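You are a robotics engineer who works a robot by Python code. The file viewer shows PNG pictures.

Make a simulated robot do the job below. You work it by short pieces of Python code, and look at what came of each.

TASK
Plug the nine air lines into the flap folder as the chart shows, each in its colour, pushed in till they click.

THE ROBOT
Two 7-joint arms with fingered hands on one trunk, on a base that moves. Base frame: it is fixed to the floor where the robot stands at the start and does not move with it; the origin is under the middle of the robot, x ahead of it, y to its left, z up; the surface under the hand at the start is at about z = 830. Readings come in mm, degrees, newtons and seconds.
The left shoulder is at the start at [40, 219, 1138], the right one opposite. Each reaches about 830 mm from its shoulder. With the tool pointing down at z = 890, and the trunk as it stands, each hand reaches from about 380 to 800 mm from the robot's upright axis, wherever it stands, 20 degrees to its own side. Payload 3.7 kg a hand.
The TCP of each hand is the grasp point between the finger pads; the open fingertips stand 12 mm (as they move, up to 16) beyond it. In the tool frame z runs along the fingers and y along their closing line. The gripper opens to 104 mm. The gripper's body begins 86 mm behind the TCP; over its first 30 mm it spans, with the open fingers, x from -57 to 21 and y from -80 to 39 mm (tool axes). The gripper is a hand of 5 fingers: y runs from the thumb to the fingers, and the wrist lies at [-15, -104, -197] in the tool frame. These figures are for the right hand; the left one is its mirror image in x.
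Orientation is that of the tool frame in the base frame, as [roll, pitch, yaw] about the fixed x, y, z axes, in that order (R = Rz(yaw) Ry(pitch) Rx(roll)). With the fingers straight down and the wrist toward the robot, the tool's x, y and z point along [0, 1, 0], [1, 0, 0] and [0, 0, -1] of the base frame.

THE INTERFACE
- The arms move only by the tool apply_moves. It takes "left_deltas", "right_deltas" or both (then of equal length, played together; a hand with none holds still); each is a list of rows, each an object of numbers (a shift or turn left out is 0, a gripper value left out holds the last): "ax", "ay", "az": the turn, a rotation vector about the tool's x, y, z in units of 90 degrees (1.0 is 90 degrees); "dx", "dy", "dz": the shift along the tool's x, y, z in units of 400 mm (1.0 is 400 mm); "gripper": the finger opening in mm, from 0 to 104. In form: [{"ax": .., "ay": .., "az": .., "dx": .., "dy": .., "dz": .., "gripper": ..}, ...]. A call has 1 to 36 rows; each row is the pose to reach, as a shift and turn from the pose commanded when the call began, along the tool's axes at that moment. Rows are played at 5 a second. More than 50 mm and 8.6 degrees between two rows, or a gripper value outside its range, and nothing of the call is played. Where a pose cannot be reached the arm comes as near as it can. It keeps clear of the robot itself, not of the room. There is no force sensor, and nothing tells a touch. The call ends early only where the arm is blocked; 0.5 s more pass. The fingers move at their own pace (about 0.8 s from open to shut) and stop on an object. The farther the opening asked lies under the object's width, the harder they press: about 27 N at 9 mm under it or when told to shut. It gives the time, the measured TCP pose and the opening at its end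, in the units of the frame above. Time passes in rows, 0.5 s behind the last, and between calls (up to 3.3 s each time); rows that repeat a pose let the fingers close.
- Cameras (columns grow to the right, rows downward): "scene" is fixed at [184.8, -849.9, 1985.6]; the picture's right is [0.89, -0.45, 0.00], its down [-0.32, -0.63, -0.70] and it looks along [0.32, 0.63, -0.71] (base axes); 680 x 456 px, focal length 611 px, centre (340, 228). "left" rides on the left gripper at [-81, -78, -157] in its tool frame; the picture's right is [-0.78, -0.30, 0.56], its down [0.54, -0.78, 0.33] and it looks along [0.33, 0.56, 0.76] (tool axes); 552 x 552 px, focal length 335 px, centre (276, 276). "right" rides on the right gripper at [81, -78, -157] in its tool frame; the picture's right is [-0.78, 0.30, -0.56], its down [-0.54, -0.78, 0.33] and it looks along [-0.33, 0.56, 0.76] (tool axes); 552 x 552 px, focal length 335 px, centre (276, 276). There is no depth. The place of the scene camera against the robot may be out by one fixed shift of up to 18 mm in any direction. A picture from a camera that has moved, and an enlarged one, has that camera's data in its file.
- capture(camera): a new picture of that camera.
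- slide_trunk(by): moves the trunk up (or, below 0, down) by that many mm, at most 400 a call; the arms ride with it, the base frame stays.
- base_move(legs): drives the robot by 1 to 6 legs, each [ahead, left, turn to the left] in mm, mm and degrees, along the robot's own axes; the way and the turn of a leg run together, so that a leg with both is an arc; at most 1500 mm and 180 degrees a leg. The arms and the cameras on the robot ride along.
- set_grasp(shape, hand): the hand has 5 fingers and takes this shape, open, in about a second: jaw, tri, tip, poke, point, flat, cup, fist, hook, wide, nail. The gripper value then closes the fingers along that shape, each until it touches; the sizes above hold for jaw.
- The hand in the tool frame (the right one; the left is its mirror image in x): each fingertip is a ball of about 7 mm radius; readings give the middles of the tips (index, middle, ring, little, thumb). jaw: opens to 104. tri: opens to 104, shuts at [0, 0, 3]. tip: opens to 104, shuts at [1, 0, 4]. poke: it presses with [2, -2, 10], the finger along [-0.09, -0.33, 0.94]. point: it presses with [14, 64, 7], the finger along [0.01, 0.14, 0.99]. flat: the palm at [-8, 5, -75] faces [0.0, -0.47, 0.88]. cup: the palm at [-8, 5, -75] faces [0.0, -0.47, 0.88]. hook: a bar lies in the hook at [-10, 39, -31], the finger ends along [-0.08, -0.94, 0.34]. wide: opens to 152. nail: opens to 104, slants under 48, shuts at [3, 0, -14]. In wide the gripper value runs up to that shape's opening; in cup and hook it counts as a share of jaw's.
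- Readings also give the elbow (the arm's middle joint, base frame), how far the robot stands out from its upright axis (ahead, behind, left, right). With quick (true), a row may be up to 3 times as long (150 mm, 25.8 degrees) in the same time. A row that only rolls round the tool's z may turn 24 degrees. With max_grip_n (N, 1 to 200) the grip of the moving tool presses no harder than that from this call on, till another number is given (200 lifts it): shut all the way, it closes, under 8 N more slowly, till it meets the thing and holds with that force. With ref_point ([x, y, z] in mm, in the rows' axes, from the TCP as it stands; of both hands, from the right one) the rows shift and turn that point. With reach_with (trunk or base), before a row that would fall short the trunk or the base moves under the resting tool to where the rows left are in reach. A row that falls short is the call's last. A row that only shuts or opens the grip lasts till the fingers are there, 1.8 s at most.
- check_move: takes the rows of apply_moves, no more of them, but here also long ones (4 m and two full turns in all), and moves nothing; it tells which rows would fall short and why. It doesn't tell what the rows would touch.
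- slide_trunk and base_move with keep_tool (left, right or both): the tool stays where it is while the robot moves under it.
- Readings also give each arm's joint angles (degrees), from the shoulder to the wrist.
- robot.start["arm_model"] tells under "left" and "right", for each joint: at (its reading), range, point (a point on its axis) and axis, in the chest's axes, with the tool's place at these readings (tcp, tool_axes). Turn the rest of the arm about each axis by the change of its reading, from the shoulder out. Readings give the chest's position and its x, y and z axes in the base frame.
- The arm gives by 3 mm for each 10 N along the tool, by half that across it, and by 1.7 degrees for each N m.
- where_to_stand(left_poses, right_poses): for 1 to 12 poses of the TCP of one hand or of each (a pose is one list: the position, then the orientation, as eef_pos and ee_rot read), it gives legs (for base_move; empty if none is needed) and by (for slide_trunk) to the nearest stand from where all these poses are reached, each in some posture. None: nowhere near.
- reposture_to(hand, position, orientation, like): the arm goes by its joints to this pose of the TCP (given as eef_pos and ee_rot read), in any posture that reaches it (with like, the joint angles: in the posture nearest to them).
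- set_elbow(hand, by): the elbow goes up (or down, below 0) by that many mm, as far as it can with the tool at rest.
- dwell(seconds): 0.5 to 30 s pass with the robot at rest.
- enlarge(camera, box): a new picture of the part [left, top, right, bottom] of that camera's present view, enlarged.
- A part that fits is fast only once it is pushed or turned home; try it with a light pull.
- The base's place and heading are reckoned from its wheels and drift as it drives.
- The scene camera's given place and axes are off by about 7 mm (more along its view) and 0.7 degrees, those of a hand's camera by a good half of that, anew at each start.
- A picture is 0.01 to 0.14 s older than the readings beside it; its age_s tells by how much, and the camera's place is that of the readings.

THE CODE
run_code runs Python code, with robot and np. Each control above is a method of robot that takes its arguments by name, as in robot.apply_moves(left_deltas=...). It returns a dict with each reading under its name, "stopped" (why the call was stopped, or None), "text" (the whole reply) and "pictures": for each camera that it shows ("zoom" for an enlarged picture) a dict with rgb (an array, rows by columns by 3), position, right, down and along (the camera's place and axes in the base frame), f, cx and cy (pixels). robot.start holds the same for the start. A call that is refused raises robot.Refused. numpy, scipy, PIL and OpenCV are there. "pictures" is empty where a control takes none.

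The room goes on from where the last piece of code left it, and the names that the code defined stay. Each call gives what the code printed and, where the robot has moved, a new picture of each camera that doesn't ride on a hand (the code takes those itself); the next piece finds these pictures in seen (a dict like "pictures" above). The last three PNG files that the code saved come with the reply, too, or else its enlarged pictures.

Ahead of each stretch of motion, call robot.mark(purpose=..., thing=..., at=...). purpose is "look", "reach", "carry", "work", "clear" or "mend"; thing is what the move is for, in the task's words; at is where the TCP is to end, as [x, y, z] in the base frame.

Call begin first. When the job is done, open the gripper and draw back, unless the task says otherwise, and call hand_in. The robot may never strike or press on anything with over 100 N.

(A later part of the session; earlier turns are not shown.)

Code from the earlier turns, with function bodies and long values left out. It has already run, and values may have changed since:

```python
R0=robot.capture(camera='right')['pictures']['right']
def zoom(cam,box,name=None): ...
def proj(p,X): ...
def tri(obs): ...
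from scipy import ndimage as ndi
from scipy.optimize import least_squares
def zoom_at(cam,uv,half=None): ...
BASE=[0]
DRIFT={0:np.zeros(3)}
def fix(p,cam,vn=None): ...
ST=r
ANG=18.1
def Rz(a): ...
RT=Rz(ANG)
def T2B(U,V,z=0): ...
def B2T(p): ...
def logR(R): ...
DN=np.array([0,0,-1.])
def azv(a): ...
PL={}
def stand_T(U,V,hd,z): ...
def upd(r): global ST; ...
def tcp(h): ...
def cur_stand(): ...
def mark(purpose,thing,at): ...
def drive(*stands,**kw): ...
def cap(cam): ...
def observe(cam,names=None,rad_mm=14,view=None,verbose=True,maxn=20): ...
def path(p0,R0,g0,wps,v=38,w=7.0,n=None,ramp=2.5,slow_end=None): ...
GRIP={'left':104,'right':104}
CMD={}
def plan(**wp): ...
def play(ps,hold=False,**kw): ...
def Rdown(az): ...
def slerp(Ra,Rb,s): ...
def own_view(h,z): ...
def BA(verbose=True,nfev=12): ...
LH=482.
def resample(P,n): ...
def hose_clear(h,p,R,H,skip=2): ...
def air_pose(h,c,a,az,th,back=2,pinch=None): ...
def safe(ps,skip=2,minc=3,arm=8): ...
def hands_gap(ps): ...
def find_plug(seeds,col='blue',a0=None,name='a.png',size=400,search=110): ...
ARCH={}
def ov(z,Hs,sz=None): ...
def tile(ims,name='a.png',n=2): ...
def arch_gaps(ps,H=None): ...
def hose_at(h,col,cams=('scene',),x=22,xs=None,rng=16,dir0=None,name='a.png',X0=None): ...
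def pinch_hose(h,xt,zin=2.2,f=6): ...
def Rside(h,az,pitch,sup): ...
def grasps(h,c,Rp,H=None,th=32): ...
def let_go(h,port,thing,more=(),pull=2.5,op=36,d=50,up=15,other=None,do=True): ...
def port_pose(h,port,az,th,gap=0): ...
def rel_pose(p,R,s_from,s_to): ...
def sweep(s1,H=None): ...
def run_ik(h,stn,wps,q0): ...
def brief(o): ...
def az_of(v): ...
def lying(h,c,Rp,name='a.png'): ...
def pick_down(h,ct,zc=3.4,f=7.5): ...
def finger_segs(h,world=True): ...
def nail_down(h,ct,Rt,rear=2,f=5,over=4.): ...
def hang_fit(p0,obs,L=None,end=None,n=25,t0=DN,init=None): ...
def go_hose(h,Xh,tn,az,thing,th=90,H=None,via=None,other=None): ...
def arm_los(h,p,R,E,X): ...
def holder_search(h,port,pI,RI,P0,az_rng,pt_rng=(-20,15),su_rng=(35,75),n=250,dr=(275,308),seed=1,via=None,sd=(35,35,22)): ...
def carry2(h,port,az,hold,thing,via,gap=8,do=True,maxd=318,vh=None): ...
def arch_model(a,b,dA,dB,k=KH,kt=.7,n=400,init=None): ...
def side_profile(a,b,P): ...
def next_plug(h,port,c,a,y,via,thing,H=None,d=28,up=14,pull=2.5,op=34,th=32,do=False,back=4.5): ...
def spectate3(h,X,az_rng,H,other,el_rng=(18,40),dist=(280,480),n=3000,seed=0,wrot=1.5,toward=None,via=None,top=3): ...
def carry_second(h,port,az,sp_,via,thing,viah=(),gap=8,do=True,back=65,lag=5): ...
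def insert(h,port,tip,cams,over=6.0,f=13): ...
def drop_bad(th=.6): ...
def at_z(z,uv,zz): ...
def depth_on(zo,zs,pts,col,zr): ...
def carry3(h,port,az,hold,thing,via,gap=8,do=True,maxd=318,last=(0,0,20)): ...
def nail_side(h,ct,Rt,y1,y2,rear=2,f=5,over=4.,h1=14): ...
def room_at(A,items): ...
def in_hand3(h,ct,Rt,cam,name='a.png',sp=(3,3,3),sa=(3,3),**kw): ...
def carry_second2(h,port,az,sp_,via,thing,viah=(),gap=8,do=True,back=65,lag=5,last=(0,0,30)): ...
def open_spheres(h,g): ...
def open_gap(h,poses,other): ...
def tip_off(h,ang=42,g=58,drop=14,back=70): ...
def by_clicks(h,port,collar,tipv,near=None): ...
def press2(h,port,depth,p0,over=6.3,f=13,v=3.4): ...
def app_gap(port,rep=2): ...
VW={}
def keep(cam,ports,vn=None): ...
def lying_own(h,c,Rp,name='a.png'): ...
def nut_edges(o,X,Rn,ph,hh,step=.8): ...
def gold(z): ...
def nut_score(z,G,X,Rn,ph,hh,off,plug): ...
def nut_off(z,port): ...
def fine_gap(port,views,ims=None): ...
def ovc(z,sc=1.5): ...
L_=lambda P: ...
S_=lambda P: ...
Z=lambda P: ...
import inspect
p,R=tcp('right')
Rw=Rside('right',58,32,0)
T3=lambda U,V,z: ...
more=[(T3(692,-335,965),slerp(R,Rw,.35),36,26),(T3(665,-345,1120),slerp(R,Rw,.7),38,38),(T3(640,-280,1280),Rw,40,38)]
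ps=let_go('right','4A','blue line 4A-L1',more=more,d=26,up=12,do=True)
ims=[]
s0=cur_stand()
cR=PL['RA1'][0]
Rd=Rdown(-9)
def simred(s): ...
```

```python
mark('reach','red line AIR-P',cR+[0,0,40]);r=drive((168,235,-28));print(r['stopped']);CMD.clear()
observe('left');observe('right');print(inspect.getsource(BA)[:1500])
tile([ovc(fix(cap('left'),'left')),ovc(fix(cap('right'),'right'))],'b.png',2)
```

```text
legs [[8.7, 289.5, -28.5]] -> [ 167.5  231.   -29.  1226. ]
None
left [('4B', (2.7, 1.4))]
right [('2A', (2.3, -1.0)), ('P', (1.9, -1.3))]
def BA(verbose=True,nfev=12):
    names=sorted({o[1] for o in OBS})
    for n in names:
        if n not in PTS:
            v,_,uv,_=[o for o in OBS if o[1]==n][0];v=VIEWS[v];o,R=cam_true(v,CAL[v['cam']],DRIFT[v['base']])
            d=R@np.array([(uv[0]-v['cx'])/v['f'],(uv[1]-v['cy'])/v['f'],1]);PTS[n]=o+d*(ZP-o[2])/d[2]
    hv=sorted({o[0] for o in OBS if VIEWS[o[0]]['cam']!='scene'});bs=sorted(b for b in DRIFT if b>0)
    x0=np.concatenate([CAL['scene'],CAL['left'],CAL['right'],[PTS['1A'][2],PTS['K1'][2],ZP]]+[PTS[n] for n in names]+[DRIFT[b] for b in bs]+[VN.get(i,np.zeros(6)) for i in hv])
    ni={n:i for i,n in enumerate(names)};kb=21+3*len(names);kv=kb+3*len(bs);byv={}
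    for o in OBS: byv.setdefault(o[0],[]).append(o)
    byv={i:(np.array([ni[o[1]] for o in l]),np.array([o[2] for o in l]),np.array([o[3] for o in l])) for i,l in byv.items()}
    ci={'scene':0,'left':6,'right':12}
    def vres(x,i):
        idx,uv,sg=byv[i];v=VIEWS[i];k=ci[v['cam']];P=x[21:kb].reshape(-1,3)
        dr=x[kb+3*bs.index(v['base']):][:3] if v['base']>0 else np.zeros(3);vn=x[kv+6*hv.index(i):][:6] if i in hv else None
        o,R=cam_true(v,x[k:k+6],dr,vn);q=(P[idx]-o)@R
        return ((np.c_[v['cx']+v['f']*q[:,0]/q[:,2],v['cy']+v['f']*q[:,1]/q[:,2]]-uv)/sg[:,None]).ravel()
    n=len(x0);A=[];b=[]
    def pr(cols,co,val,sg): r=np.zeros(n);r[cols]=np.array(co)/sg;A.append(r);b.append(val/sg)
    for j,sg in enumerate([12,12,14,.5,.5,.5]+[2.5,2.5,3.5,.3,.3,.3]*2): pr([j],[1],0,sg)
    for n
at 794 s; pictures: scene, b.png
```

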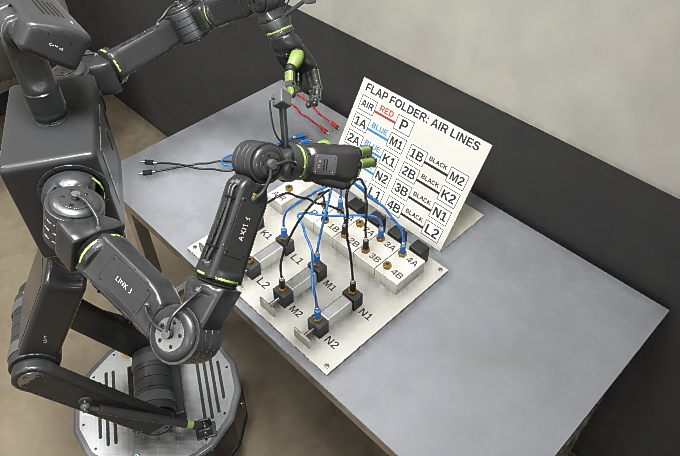

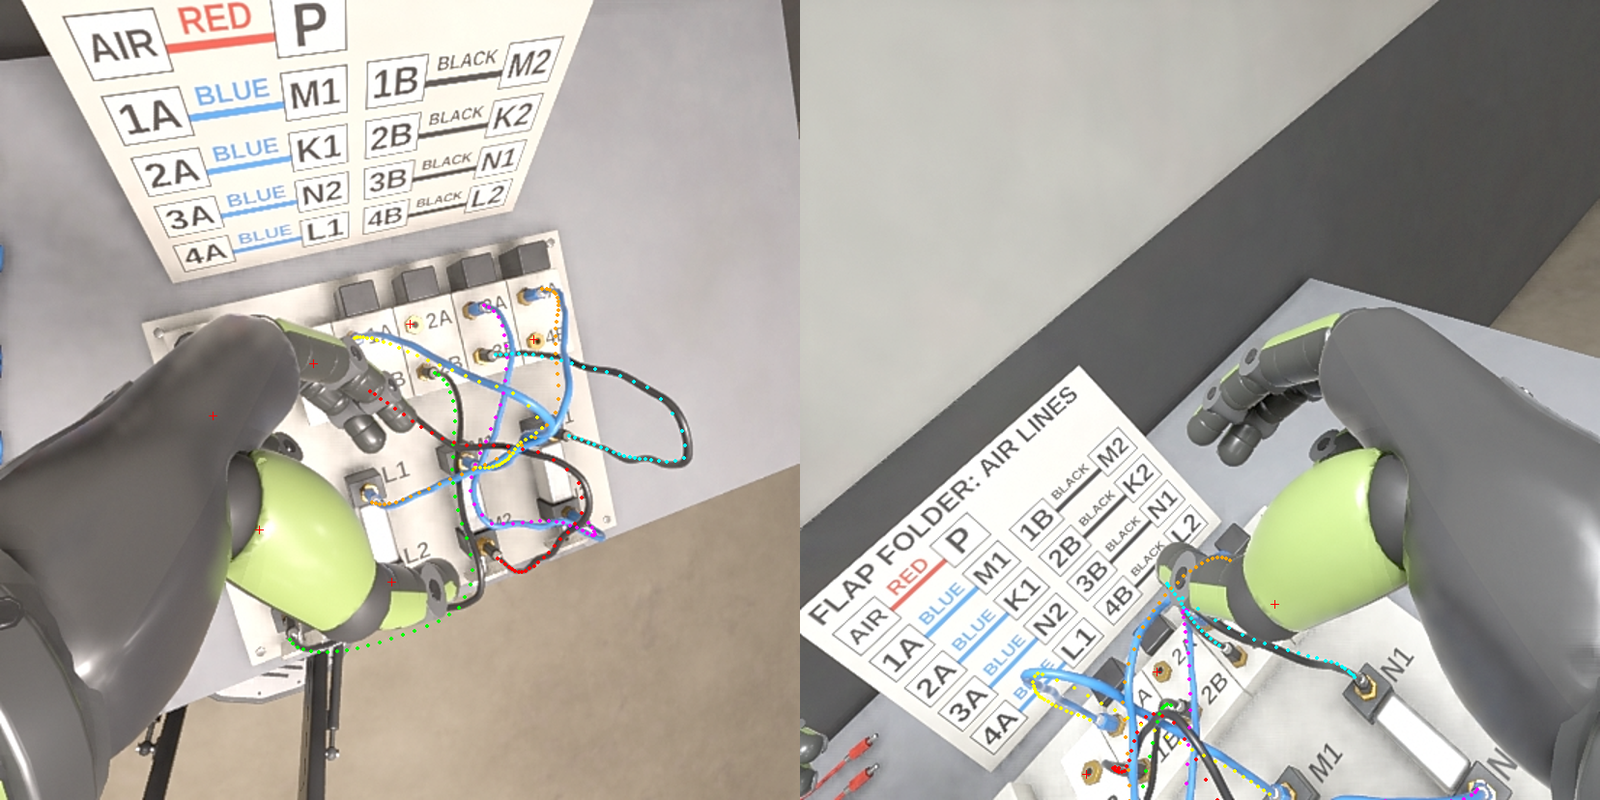

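```python
BA();print(DRIFT[BASE[0]],cur_stand())
VW['L1']=[];keep('scene',['L1']);keep('left',['L1']);ims=[];print(fine_gap('L1',VW['L1'],ims));tile(ims,'a.png',3)
```

```text
BA cost 369.4 n 2069 h [882.6 882.6 827.8] {'scene': [-13.04, 0.99, -8.25, -0.5, -0.24, -0.13], 'left': [0.09, -1.65, -1.06, 0.3, 0.12, -0.06], 'right': [-4.02, -1.33, 2.06, -0.12, 0.14, 0.39]} drift [9.56, 3.5, -0.15] last vn [[-0.0, 0.1, -0.1, 0.0, 0.0, -0.0], [0.1, -0.1, -0.5, -0.1, 0.0, -0.0]] maxres 2.1
[ 9.6  3.5 -0.1] [ 167.4  231.4  -28.5 1226. ]
L1 kept scene 1517
left sees ['4B'] corr [-0.02, 0.08, -0.05, 0.03, 0.01, -0.0] maxres px 0.0
L1 front [[-0.14, -0.23, -0.5], [-0.4, -0.57, -0.08], [-0.15, -0.26, -0.45]] tilt [-0.1  0.6] [89.]
-0.49722780441447867
at 794 s; pictures: a.png
```

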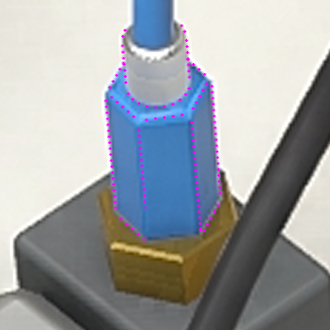

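```python
cR,RR_=PL['RA1'];Rd=Rdown(az_of(RR_[:,0])+90);hv=cR-RR_[:,0]*2+[0,0,34]
mark('reach','red line AIR-P',hv);upd(robot.set_grasp(shape='nail',hand='left'));GRIP['left']=ST['left_finger_gap'];p,R=tcp('left')
ps=plan(left=[(T3(770,190,1170),slerp(R,Rd,.55),60),(T3(925,280,985),Rd,30),(hv,Rd,26,22)]);ok=safe(ps);print(arch_gaps(ps),hands_gap(ps))
if ok:
    play(ps);print(ST['left_fingertips']);observe('left')
    ct,Rt=lying_own('left',cR,RR_,name='b.png');ct2,Rt2=lying('left',cR,RR_)
```

```text
left 22 rows {'table': 46, 'board': 150, 'chart': 81, 'wall': 61, 'plugs': 288} arm 210 q [ 70.  39. -83.  42.  64. -41.  34.] elbow [ 609.  445. 1140.] margin 21 max j2 54
{} 248
left t 800.2 tcp [962.  286.7 860.7] gap 27.2 q [ 70.  40. -82.  44.  62. -42.  34.] elbow [ 611.3  455.2 1138. ] chest z 1222.5
   err [ 1.1  1.2 -1.1] [-0.1  0.1  0.2]
[[-2.0, 20.8, -13.9], [9.4, -4.1, -46.5], [25.1, -7.0, -54.8], [36.9, -7.5, -61.6], [-2.7, -21.7, -14.2]]
left []
own [-3.   0.7 35.5] expected [-3.3 -0.9 32.9] [93.] roll 59.0
in hand [-3.6  0.1 34. ] theta -90.4 ay -0.4 | pinch is back 3.4 off-axis -30.9 side 0.1 score [ 92. 101.] off [[-0.0, 0.0, 0.0], [0.9, -0.4, -0.5]]
    {'index': [-1.5, 47.9, 20.7], 'middle': [-12.4, 80.6, -4.2], 'thumb': [-0.4, 48.2, -21.8]}
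at 800 s; pictures: scene, b.png, a.png
```

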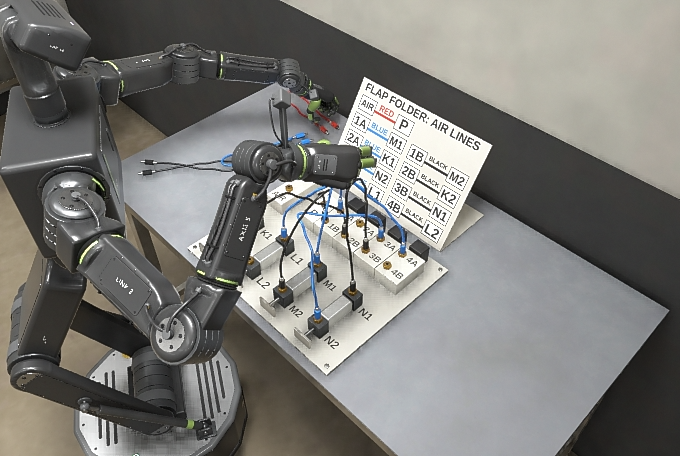

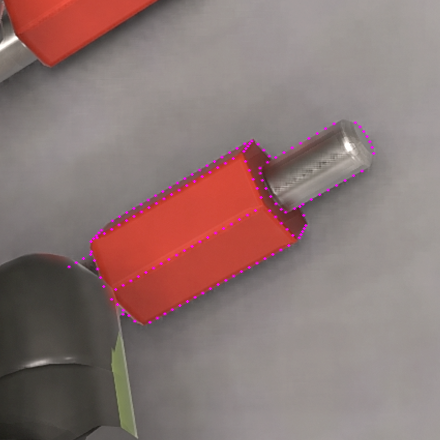

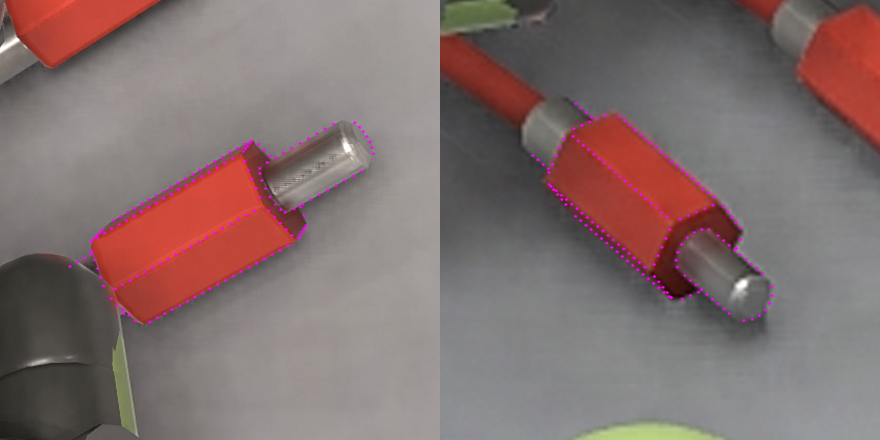

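```python
mark('reach','red line AIR-P',cR);q,R=nail_side('left',ct2,Rt2,-5.8,-11)
T=np.array(ST['left_fingertips']);w=T[0,1]-T[4,1];print('apart',w)
if 22<w<31:
    mark('carry','red line AIR-P',T3(690,110,1455));play({'left':[(q+[0,0,z_],R,0) for z_ in (3,6,10,17,25,33,41,47)]});T=np.array(ST['left_fingertips']);print(T[0],T[4])
tile([zoom_at('left',proj(own_view('left',R0),np.array([0,0,-12.])),70),zoom('scene',[280,85,355,140])],'a.png',2)
```

```text
left t 802.5 tcp [953.6 288.2 811.9] gap 14.6 q [ 65.  37. -82.  39.  62. -36.  35.] elbow [ 601.7  441.7 1116.7] chest z 1225.6
   err [ 2.3 -0.8  1.9] [-0.2 -0.1  0. ]
[-4.1, 12.5, -14.2] [-2.8, -15.6, -15.7]
apart 28.1
left t 804.4 tcp [951.6 289.1 857.5] gap 9.0 q [ 68.  42. -81.  49.  59. -43.  38.] elbow [ 604.1  467.8 1136.5] chest z 1225.6
   err [0.4 0.1 0.5] [-0.1 -0.   0. ]
[ -4.7  11.3 -13.4] [ -2.1 -13.5 -14.3]
at 805 s; pictures: scene, a.png
```

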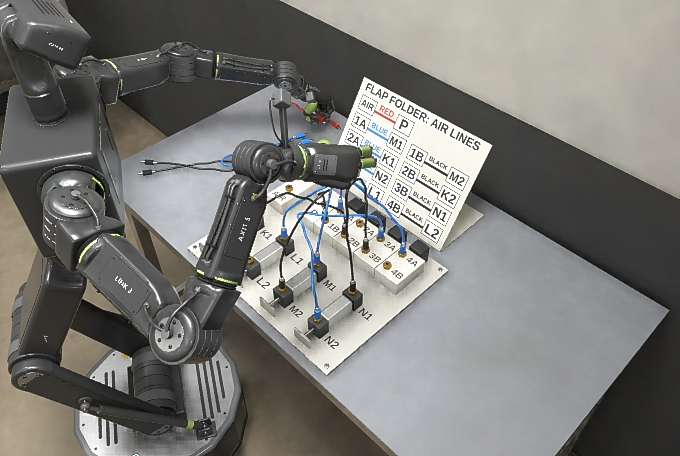

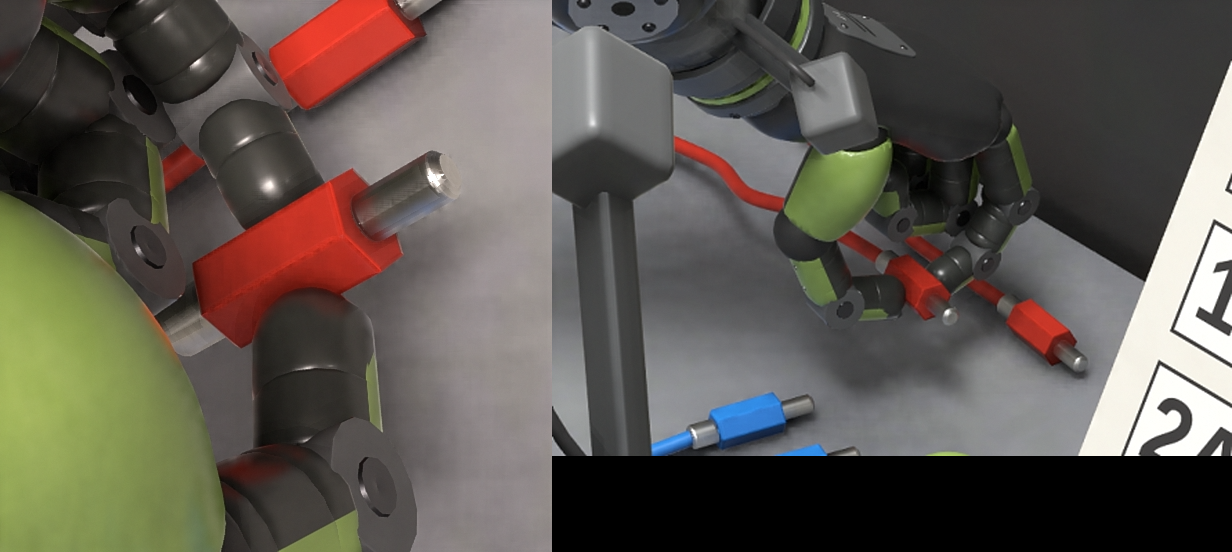

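```python
def prof(N,a,b,rp):
    t=np.arange(N)+.5;v=np.clip(np.minimum(t-a,b-t)/rp,0,1);return np.cumsum(v)/v.sum()
p,R=tcp('left');N=33;sz=prof(N,0,20,3.5);s1=prof(N,0,14,3);s2=prof(N,15,33,6.5);r1=prof(N,0,13,2.5);r2=prof(N,9,30,4)
A1=T3(972,290,0);A2=T3(690,115,0);R1=Rside('left',-99,20,0);rowsL=[]
for i in range(N):
    P=p*[1,1,0]+(A1-p*[1,1,0])*s1[i]+(A2-A1)*s2[i]+[0,0,p[2]+(1470-p[2])*sz[i]];rowsL.append((P,Rz(34*r2[i])@slerp(R,R1,r1[i]),0))
pr=path(*tcp('right'),GRIP['right'],[(T3(575,10,1335),Rside('right',32,12,0),36)],n=16);ps={'left':rowsL,'right':[(*tcp('right'),GRIP['right'])]*17+pr}
ok=safe(ps);print(hands_gap(ps),arch_gaps(ps),max(np.linalg.norm(a[0]-b[0]) for a,b in zip(rowsL,rowsL[1:])),max(np.degrees(np.linalg.norm(logR(a[1]@b[1].T))) for a,b in zip(rowsL,rowsL[1:])))
if ok and hands_gap(ps)>30:
    mark('carry','red line AIR-P',rowsL[-1][0]);play(ps);print(ST['left_fingertips'][0],ST['left_fingertips'][4])
    tile([cap('left'),cap('right')],'a.png',2)
```

```text
left 33 rows {'table': 47, 'board': 151, 'chart': 92, 'wall': 45, 'plugs': 292} arm 206 q [125.  43. -72. 107.  60. -90. 138.] elbow [ 577.  487. 1372.] margin 24 max j2 55
right 33 rows {'table': 431, 'board': 377, 'chart': 453, 'wall': 485, 'plugs': 332} arm 241 q [ 81.  27. -47. 131.  32. -91. 139.] elbow [ 289. -237. 1193.] margin 12 max j2 60
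172 {} 37.55250211703228 6.626665459236765
left t 812.2 tcp [ 687.7  115.  1470. ] gap 8.9 q [126.  44. -73. 108.  60. -90. 139.] elbow [ 574.7  490.  1375.5] chest z 1227.1
   err [-2.3 -0.   0. ] [-0.1 -0.2 -0.4]
right t 812.2 tcp [ 573.4    8.8 1334.6] gap 36.6 q [ 81.  28. -47. 132.  32. -91. 139.] elbow [ 286.2 -237.6 1195. ] chest z 1227.1
   err [-1.6 -1.2 -0.4] [-0.   0.1  0.1]
[-4.7, 11.3, -13.4] [-2.1, -13.5, -14.3]
at 813 s; pictures: scene, a.png
```

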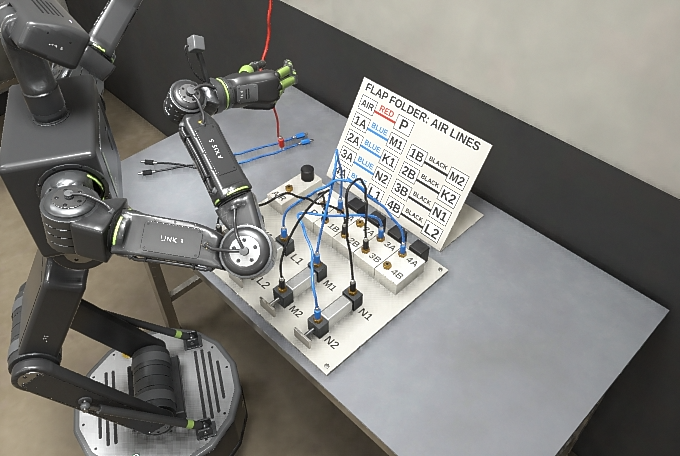

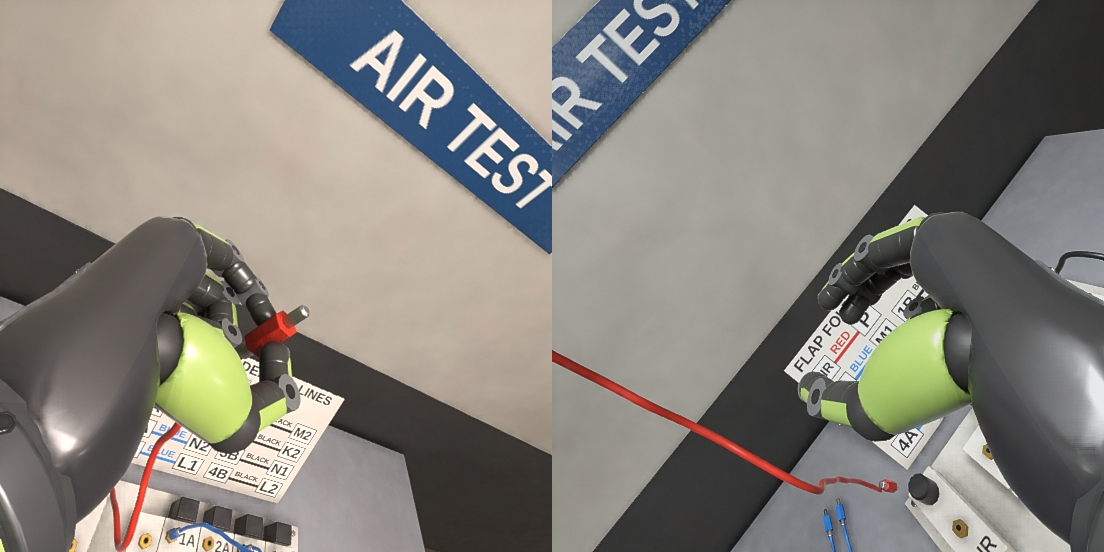

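```python
fs_,fl_,fr_=fix(cap('scene'),'scene'),fix(cap('left'),'left'),fix(cap('right'),'right');p,R=tcp('left');p0=p+R@np.array([24,-1,-14.])
H=hang_fit(p0,[(fr_,[(2,354),(60,389),(140,425),(200,460),(262,491),(272,482),(300,480),(330,487)]),(fs_,[(270,2),(269,30),(265,57)]),(fs_,[(276,110),(279,136)]),(fl_,[(176,430),(155,455),(140,500),(123,547),(115,525),(112,487)])])
tile([ov(fs_,[H]),ov(fl_,[H]),ov(fr_,[H])],'a.png',3)
Hs=resample(H,483);print([B2T(Hs[i]).round().tolist() for i in (80,108,140,241,482)])
```

```text
cost 196 [[678, 132, 1447], [674, 130, 1407], [669, 131, 1367], [661, 129, 1327], [641, 122, 1293], [654, 141, 1264], [627, 116, 1250], [622, 109, 1213], [634, 101, 1175], [636, 97, 1136], [630, 88, 1097], [624, 78, 1059], [616, 67, 1021]]
[[669.0, 131.0, 1368.0], [664.0, 130.0, 1341.0], [652.0, 126.0, 1312.0], [628.0, 116.0, 1250.0], [616.0, 67.0, 1021.0]]
at 817 s; pictures: a.png
```

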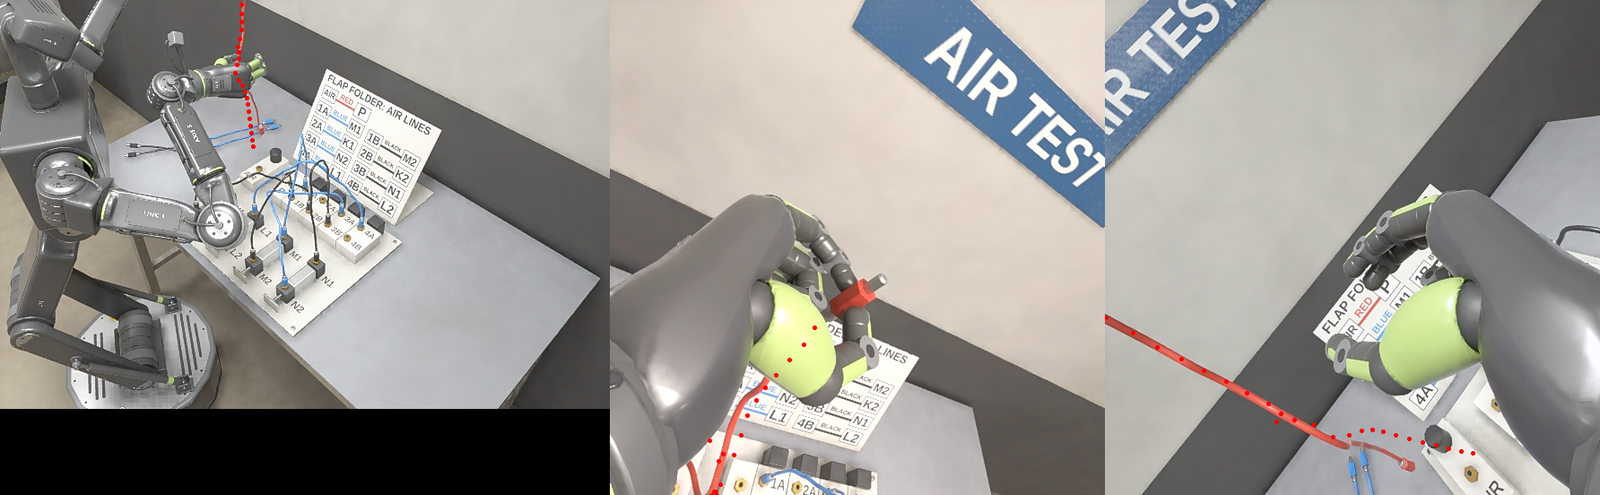

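```python
def col_pts(z,col,box=None,n=60,excl=()):
    im=np.asarray(z['rgb']).astype(float);r,g,b=im[...,0],im[...,1],im[...,2]
    m={'red':(r>1.7*g)&(r>1.7*b)&(r>70),'blue':(b>1.55*r)&(b>90)&(b>1.1*g)}[col]
    if box is not None: k=np.zeros_like(m);k[box[1]:box[3],box[0]:box[2]]=1;m&=k
    for e in excl: m[e[1]:e[3],e[0]:e[2]]=0
    d=ndi.distance_transform_edt(m);sk=m&(d>=ndi.maximum_filter(d,3)-.3);P=np.argwhere(sk)[:,::-1]+.5
    return P[np.random.default_rng(0).permutation(len(P))[:n]]
def cloud_fit(p0,obs,init,end=None,n=25,L=None,sm=.25):
    L=LH if L is None else L
    def res(x):
        P=x.reshape(-1,3);r=[(P[0]-p0)*.5,(np.linalg.norm(np.diff(P,axis=0),axis=1)-L/(n-1))*2,(np.diff(P,2,axis=0)*sm).ravel()]
        if end is not None: r.append((P[-1]-end)*.7)
        for p,C in obs:
            q=P-p['position'];zc=np.maximum(q@p['along'],30);uv=np.c_[p['cx']+p['f']*(q@p['right'])/zc,p['cy']+p['f']*(q@p['down'])/zc];d=np.diff(uv,axis=0);t=np.clip(np.einsum('cij,ij->ci',C[:,None]-uv[None,:-1],d)/(d*d).sum(1),0,1)
            D=np.linalg.norm(C[:,None]-uv[None,:-1]-t[...,None]*d[None],axis=2);i=D.argmin(1);r.append(D.min(1)*zc[i]/p['f']*.6)
        return np.concatenate(r)
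    s=least_squares(res,resample(init,n).ravel(),max_nfev=40,diff_step=1e-5,loss='soft_l1',f_scale=3);P=s.x.reshape(-1,3);print('cost',round(s.cost),(P[::2]@RT).round().astype(int).tolist());return P
fs_,fl_,fr_=fix(cap('scene'),'scene'),fix(cap('left'),'left'),fix(cap('right'),'right')
zs_=fix(zoom('scene',[170,0,395,150]),'scene');zr_=fix(zoom('right',[240,410,380,550]),'right');zl_=fix(zoom('left',[60,410,200,550]),'left')
tile([zs_,zr_,zl_],'a.png',3);print(zs_['rgb'].shape,zr_['rgb'].shape)
```

```text
(456, 680, 3) (552, 552, 3)
at 822 s; pictures: a.png
```

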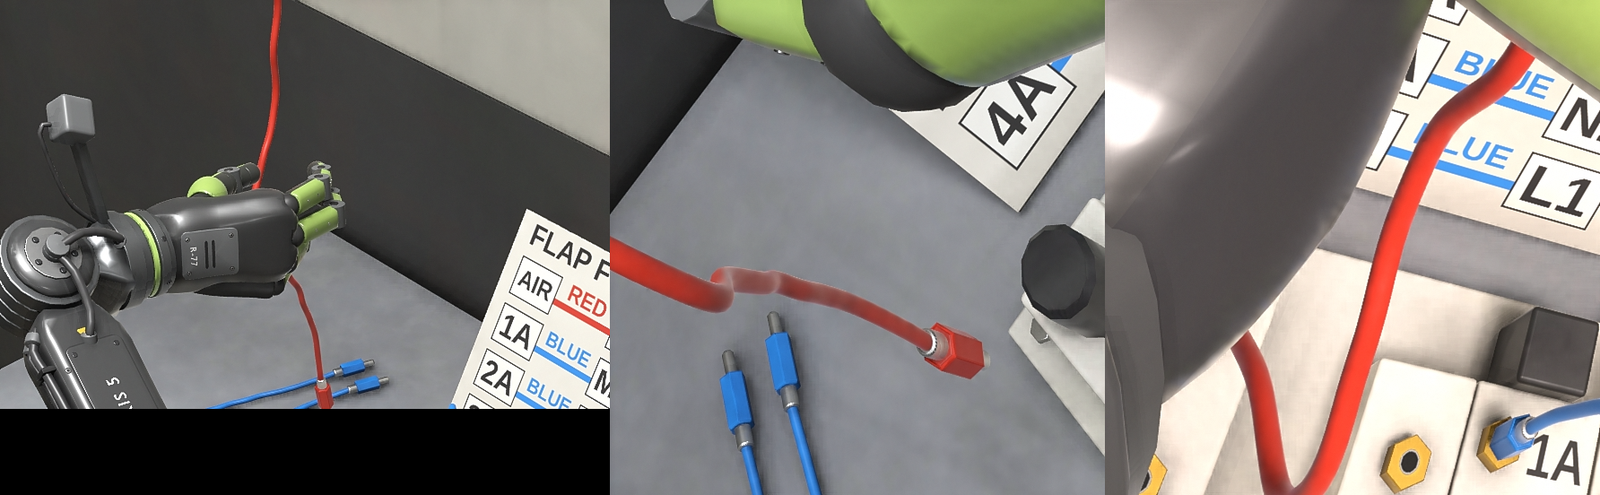

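```python
k_=1784/1600;C,e=tri([(zs_,321*k_,383*k_),(zr_,929*k_-680,342*k_)]);print(B2T(C),e)
obs=[(zs_,col_pts(zs_,'red',(250,0,400,420),50)),(fr_,col_pts(fr_,'red',(0,340,325,500),60,excl=[(255,340,330,420)])),(zl_,col_pts(zl_,'red',None,40))]
H=cloud_fit(p0,obs,np.array([p0,T3(660,120,1300),T3(635,95,1235),T3(670,130,1150),C]),end=C)
tile([ov(zs_,[H]),ov(zl_,[H]),ov(fr_,[H])],'a.png',3)
Hs=resample(H,483);print([B2T(Hs[i]).round().tolist() for i in (80,108,140,241,482)])
```

```text
[707.9 149.6 994.8] [0.2, 0.2]
cost 26 [[679, 133, 1449], [679, 132, 1409], [672, 131, 1369], [670, 132, 1328], [655, 127, 1292], [632, 119, 1259], [626, 119, 1220], [644, 121, 1184], [664, 126, 1149], [681, 135, 1114], [694, 139, 1076], [700, 142, 1036], [707, 149, 996]]
[[672.0, 131.0, 1369.0], [671.0, 132.0, 1341.0], [665.0, 130.0, 1310.0], [626.0, 120.0, 1220.0], [707.0, 149.0, 996.0]]
at 822 s; pictures: a.png
```

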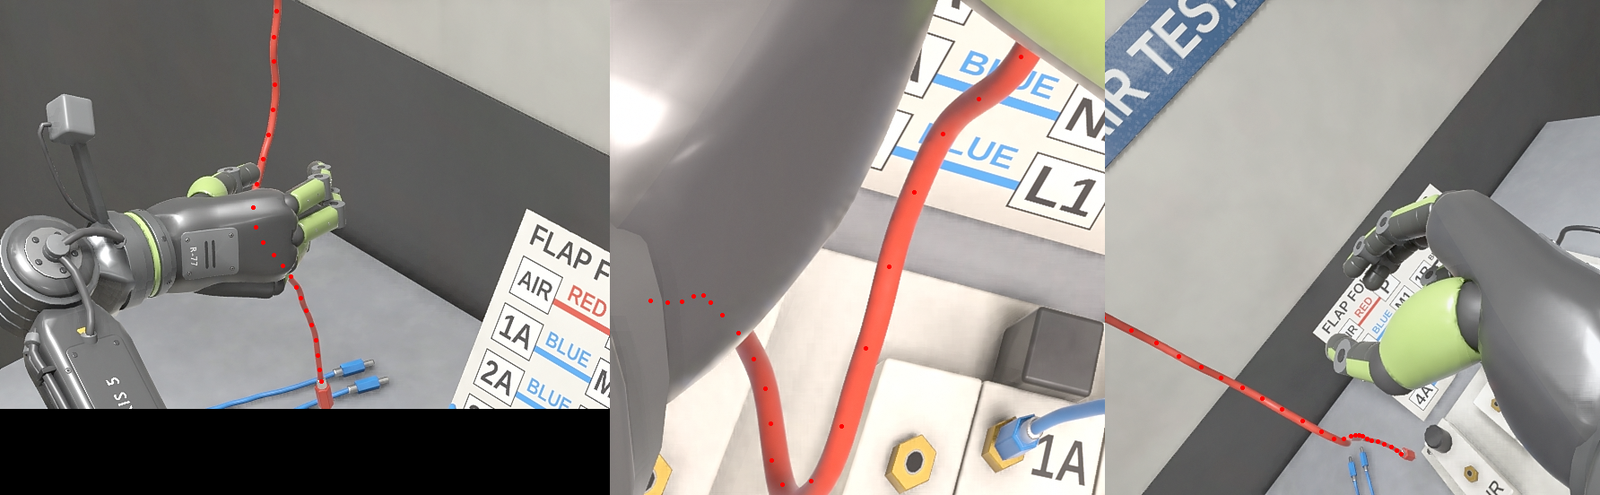

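```python
Xh=Hs[112];tn=Hs[127]-Hs[97];tn/=np.linalg.norm(tn);print(B2T(Xh),B2T(tn*100))
go_hose('right',Xh,tn,24,'red line AIR-P',H=H)
xt,dh=hose_at('right','red',cams=('scene','left'))
```

```text
[ 670.5  132.2 1336.9] [ -9.2  -0.6 -99.6]
right 10 rows {'table': 459, 'board': 386, 'chart': 382, 'wall': 398, 'plugs': 358} arm 236 q [ 87.  -1. -65. 109.   8. -97. 154.] elbow [ 390. -114. 1218.] margin 12 max j2 25
46 {} [133, 117, 94, 77, 58, 45, 33, 21, 15, 14]
right t 824.9 tcp [ 670.3  130.3 1337.1] gap 33.3 q [ 87.  -1. -65. 110.   8. -97. 154.] elbow [ 387.8 -113.2 1218. ] chest z 1226.0
   err [ 2.1 -0.8 -0. ] [-0.1 -0.3 -0. ]
hose at y,z [-1.6  0.9] slopes [ 0.  -0.1] score [51. 41. 37.]
at 825 s; pictures: scene, a.png
```

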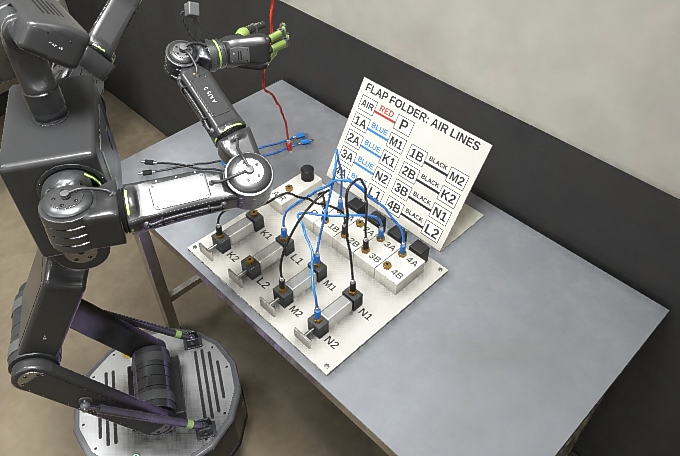

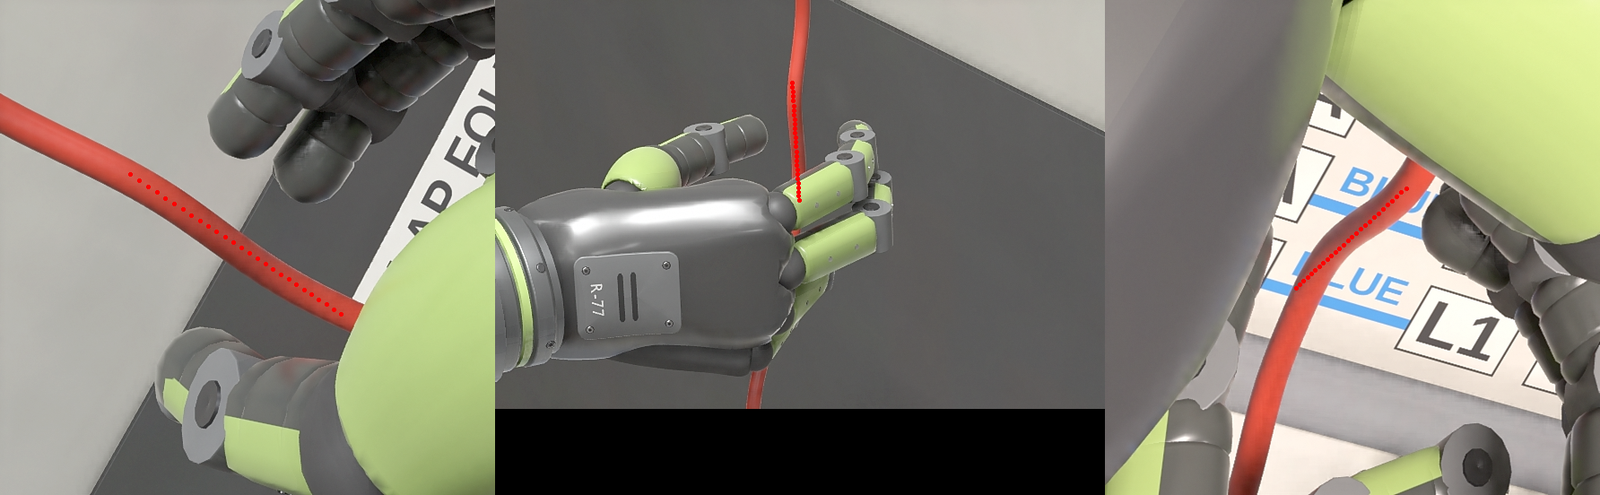

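```python
pinch_hose('right',xt)
tile([zoom_at('right',proj(own_view('right',R0),np.array([0,0,2.6])),70),zoom('scene',[235,10,325,70])],'a.png',2)
```

```text
right t 826.8 tcp [ 667.4  131.2 1337.4] gap 0.1 q [ 87.  -1. -65. 110.   8. -98. 154.] elbow [ 389.9 -113.3 1218.2] chest z 1226.0
[8.9, 8.2, 5.5] [-8.0, 5.3, 5.8] [1.5, -11.9, 4.8]
at 828 s; pictures: scene, a.png
```

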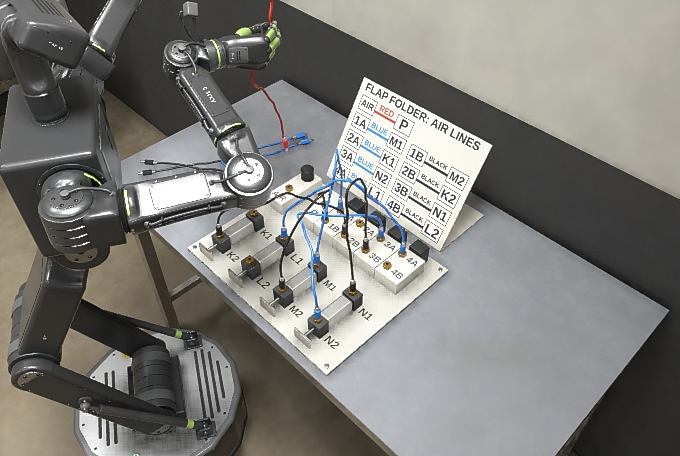

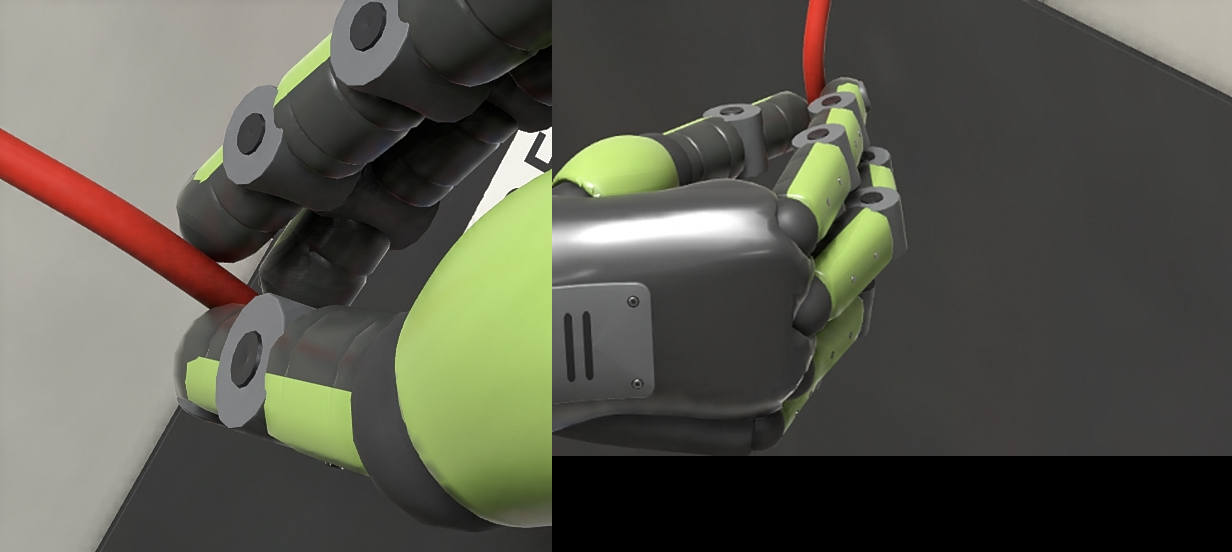

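```python
p,R=tcp('left');pr,Rr=tcp('right');Xl=T3(730,85,985);pg,Rg=air_pose('left',Xl,DN,-138,30,4);pre=pg-azv(-138+ANG)*95+[0,0,20]
wl=[(p-R[:,2]*62+[0,0,22],R,50,26),(T3(690,330,1430),slerp(R,Rg,.25),60),(T3(770,300,1180),slerp(R,Rg,.75),80),(pre,Rg,90,30)]
rl=[(p,R,30),(p,R,48)]+path(p,R,48,wl);Rh=Rside('right',20,15,-55);ph=T3(678,115,1338);rr=path(pr,Rr,0,[(ph,Rh,0)],n=14,ramp=4)
ps={'left':rl,'right':rr+[rr[-1]]*(len(rl)-len(rr))};ok=safe(ps);print(hands_gap(ps),arch_gaps(ps),B2T(pre))
Hup=np.array([ph+azv(100+ANG)*a+[0,0,b] for a,b in [(30,20),(60,25),(90,10),(110,-20),(120,-50),(120,-70)]]);print([hose_clear('left',a,b,Hup,0)[0] for a,b,_ in rl[6:]])
if ok and hands_gap(ps)>25:
    mark('reach','red line AIR-P',pg);play(ps);upd(robot.set_grasp(shape='tri',hand='left'));GRIP['left']=ST['left_finger_gap'];T=ST['right_fingertips'];print(T[0],T[1],T[4])
    tile([cap('left'),cap('right')],'a.png',2)
```

```text
left 28 rows {'table': 194, 'board': 120, 'chart': 66, 'wall': 188, 'plugs': 219} arm 264 q [ 85.  51. -91.  71. 121. -48.  -3.] elbow [ 607.  507. 1206.] margin 21 max j2 89
right 28 rows {'table': 414, 'board': 360, 'chart': 382, 'wall': 389, 'plugs': 313} arm 237 q [100.  14. -85. 112.  -4. -71. 127.] elbow [ 343. -182. 1280.] margin 17 max j2 14
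45 {} [ 801.8  149.6 1011.7]
[126, 130, 133, 136, 137, 126, 110, 97, 89, 92, 105, 125, 140, 128, 115, 102, 89, 80, 76, 79, 85, 87]
left t 835.5 tcp [ 801.5  150.4 1011.8] gap 88.8 q [ 85.  52. -90.  73. 119. -48.  -2.] elbow [ 605.1  511.9 1206.9] chest z 1225.2
   err [-0.3  0.8  0.1] [0.2 0.2 0.1]
right t 835.5 tcp [ 677.6  114.8 1337.1] gap 0.1 q [100.  15. -85. 113.  -4. -71. 127.] elbow [ 339.8 -182.2 1282.4] chest z 1225.2
   err [-0.4 -0.2 -0.9] [-0.1 -0.1  0.1]
[8.5, 6.0, 4.5] [-7.8, 3.8, 6.0] [1.5, -11.9, 4.8]
at 837 s; pictures: scene, a.png
```

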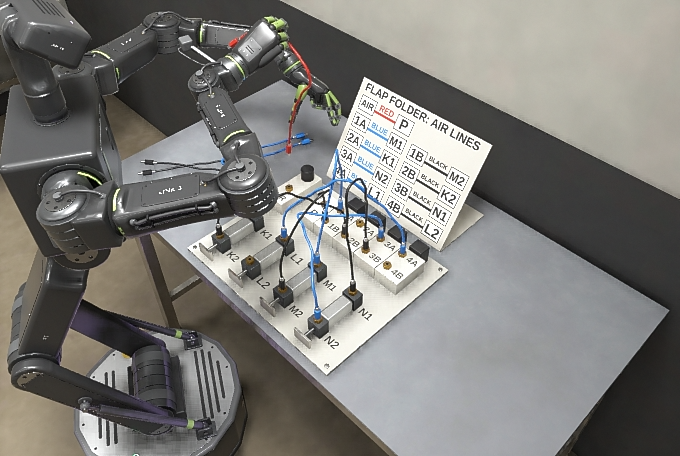

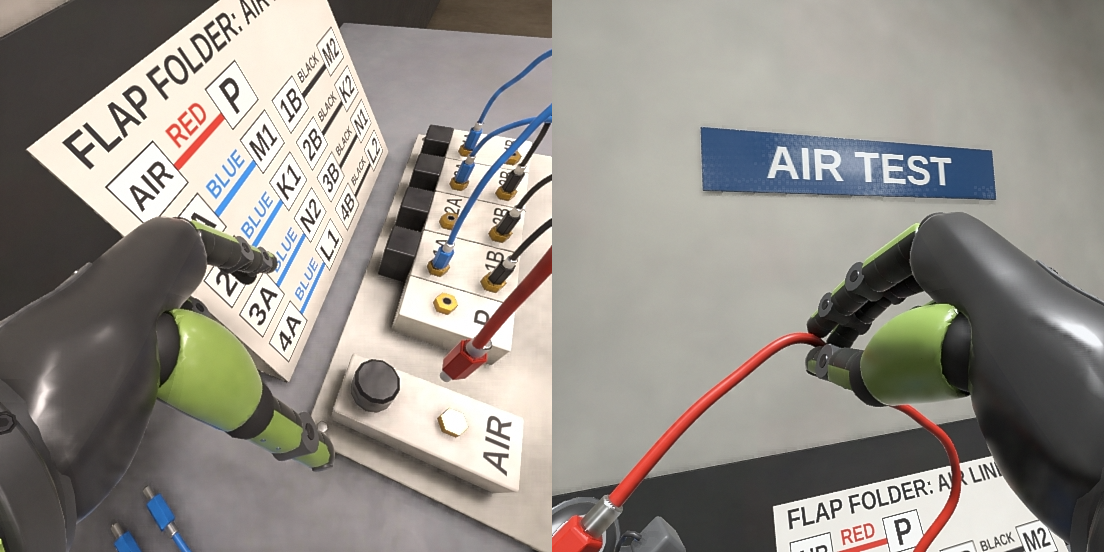

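```python
observe('left');BA()
c,Rp=find_plug({'scene':(289,149),'left':(466,357)},'red');Y=grasps('left',c,Rp)
fs_,fl_,fr_=fix(cap('scene'),'scene'),fix(cap('left'),'left'),fix(cap('right'),'right');zs_=fix(zoom('scene',[170,0,410,160]),'scene');tile([zs_,fr_],'b.png',2)
```

```text
left [('2A', (-0.2, -0.4)), ('P', (-0.1, -0.4))]
BA cost 369.7 n 2075 h [882.6 882.6 827.8] {'scene': [-13.03, 0.99, -8.25, -0.5, -0.24, -0.13], 'left': [0.09, -1.65, -1.06, 0.3, 0.12, -0.06], 'right': [-4.02, -1.33, 2.06, -0.12, 0.14, 0.39]} drift [9.59, 3.99, -0.18] last vn [[0.0, 0.1, -0.1, 0.0, -0.0, 0.0], [-0.1, -0.0, -0.2, 0.0, 0.0, -0.0]] maxres 2.1
left sees ['2A', 'P'] corr [-0.05, -0.05, -0.15, 0.03, 0.02, -0.04] maxres px 0.0
blob [691.3 111.5 987.1] [7.6, 7.6] plug [693.8 112.1 986.1] axis [0.08, 0.25, -0.97] score [ 9. 19.] flats [-179, -119, -60, 1, 61, 120]
1 az -89 reach 26 hands 76 hose None room 75 {}
2 az -149 reach 53 hands 90 hose None room 74 {}
at 841 s; pictures: a.png, b.png
```

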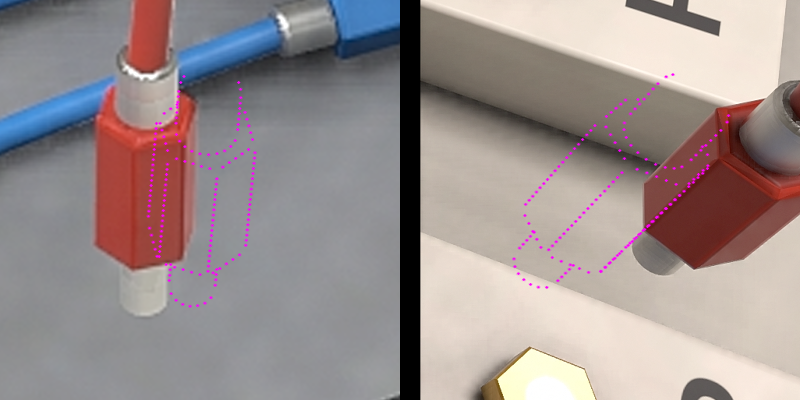

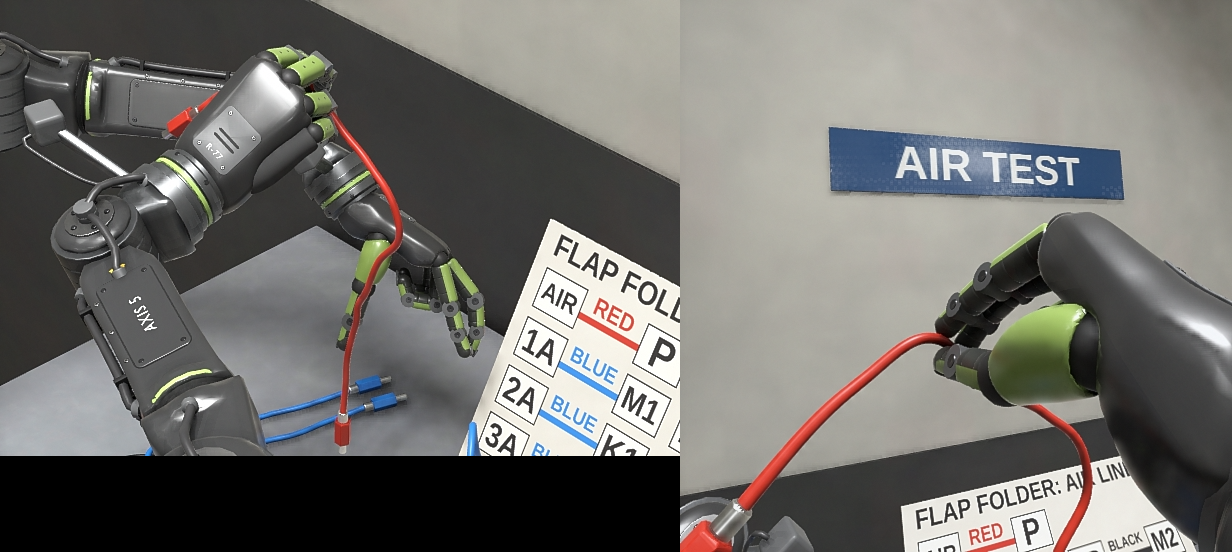

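```python
za=zoom_at('scene',(290,148));zb_=zoom_at('left',(466,357),60);zc_=zoom_at('scene',(236,42));zd=zoom_at('right',(40,520),70);tile([za,zb_,zc_,zd],'a.png',2);print(ST['right_fingertips'])
```

```text
[[8.5, 6.0, 4.5], [-7.8, 3.8, 6.0], [-24.9, -4.0, -65.1], [-37.3, -4.9, -70.0], [1.5, -11.9, 4.8]]
at 841 s; pictures: a.png
```

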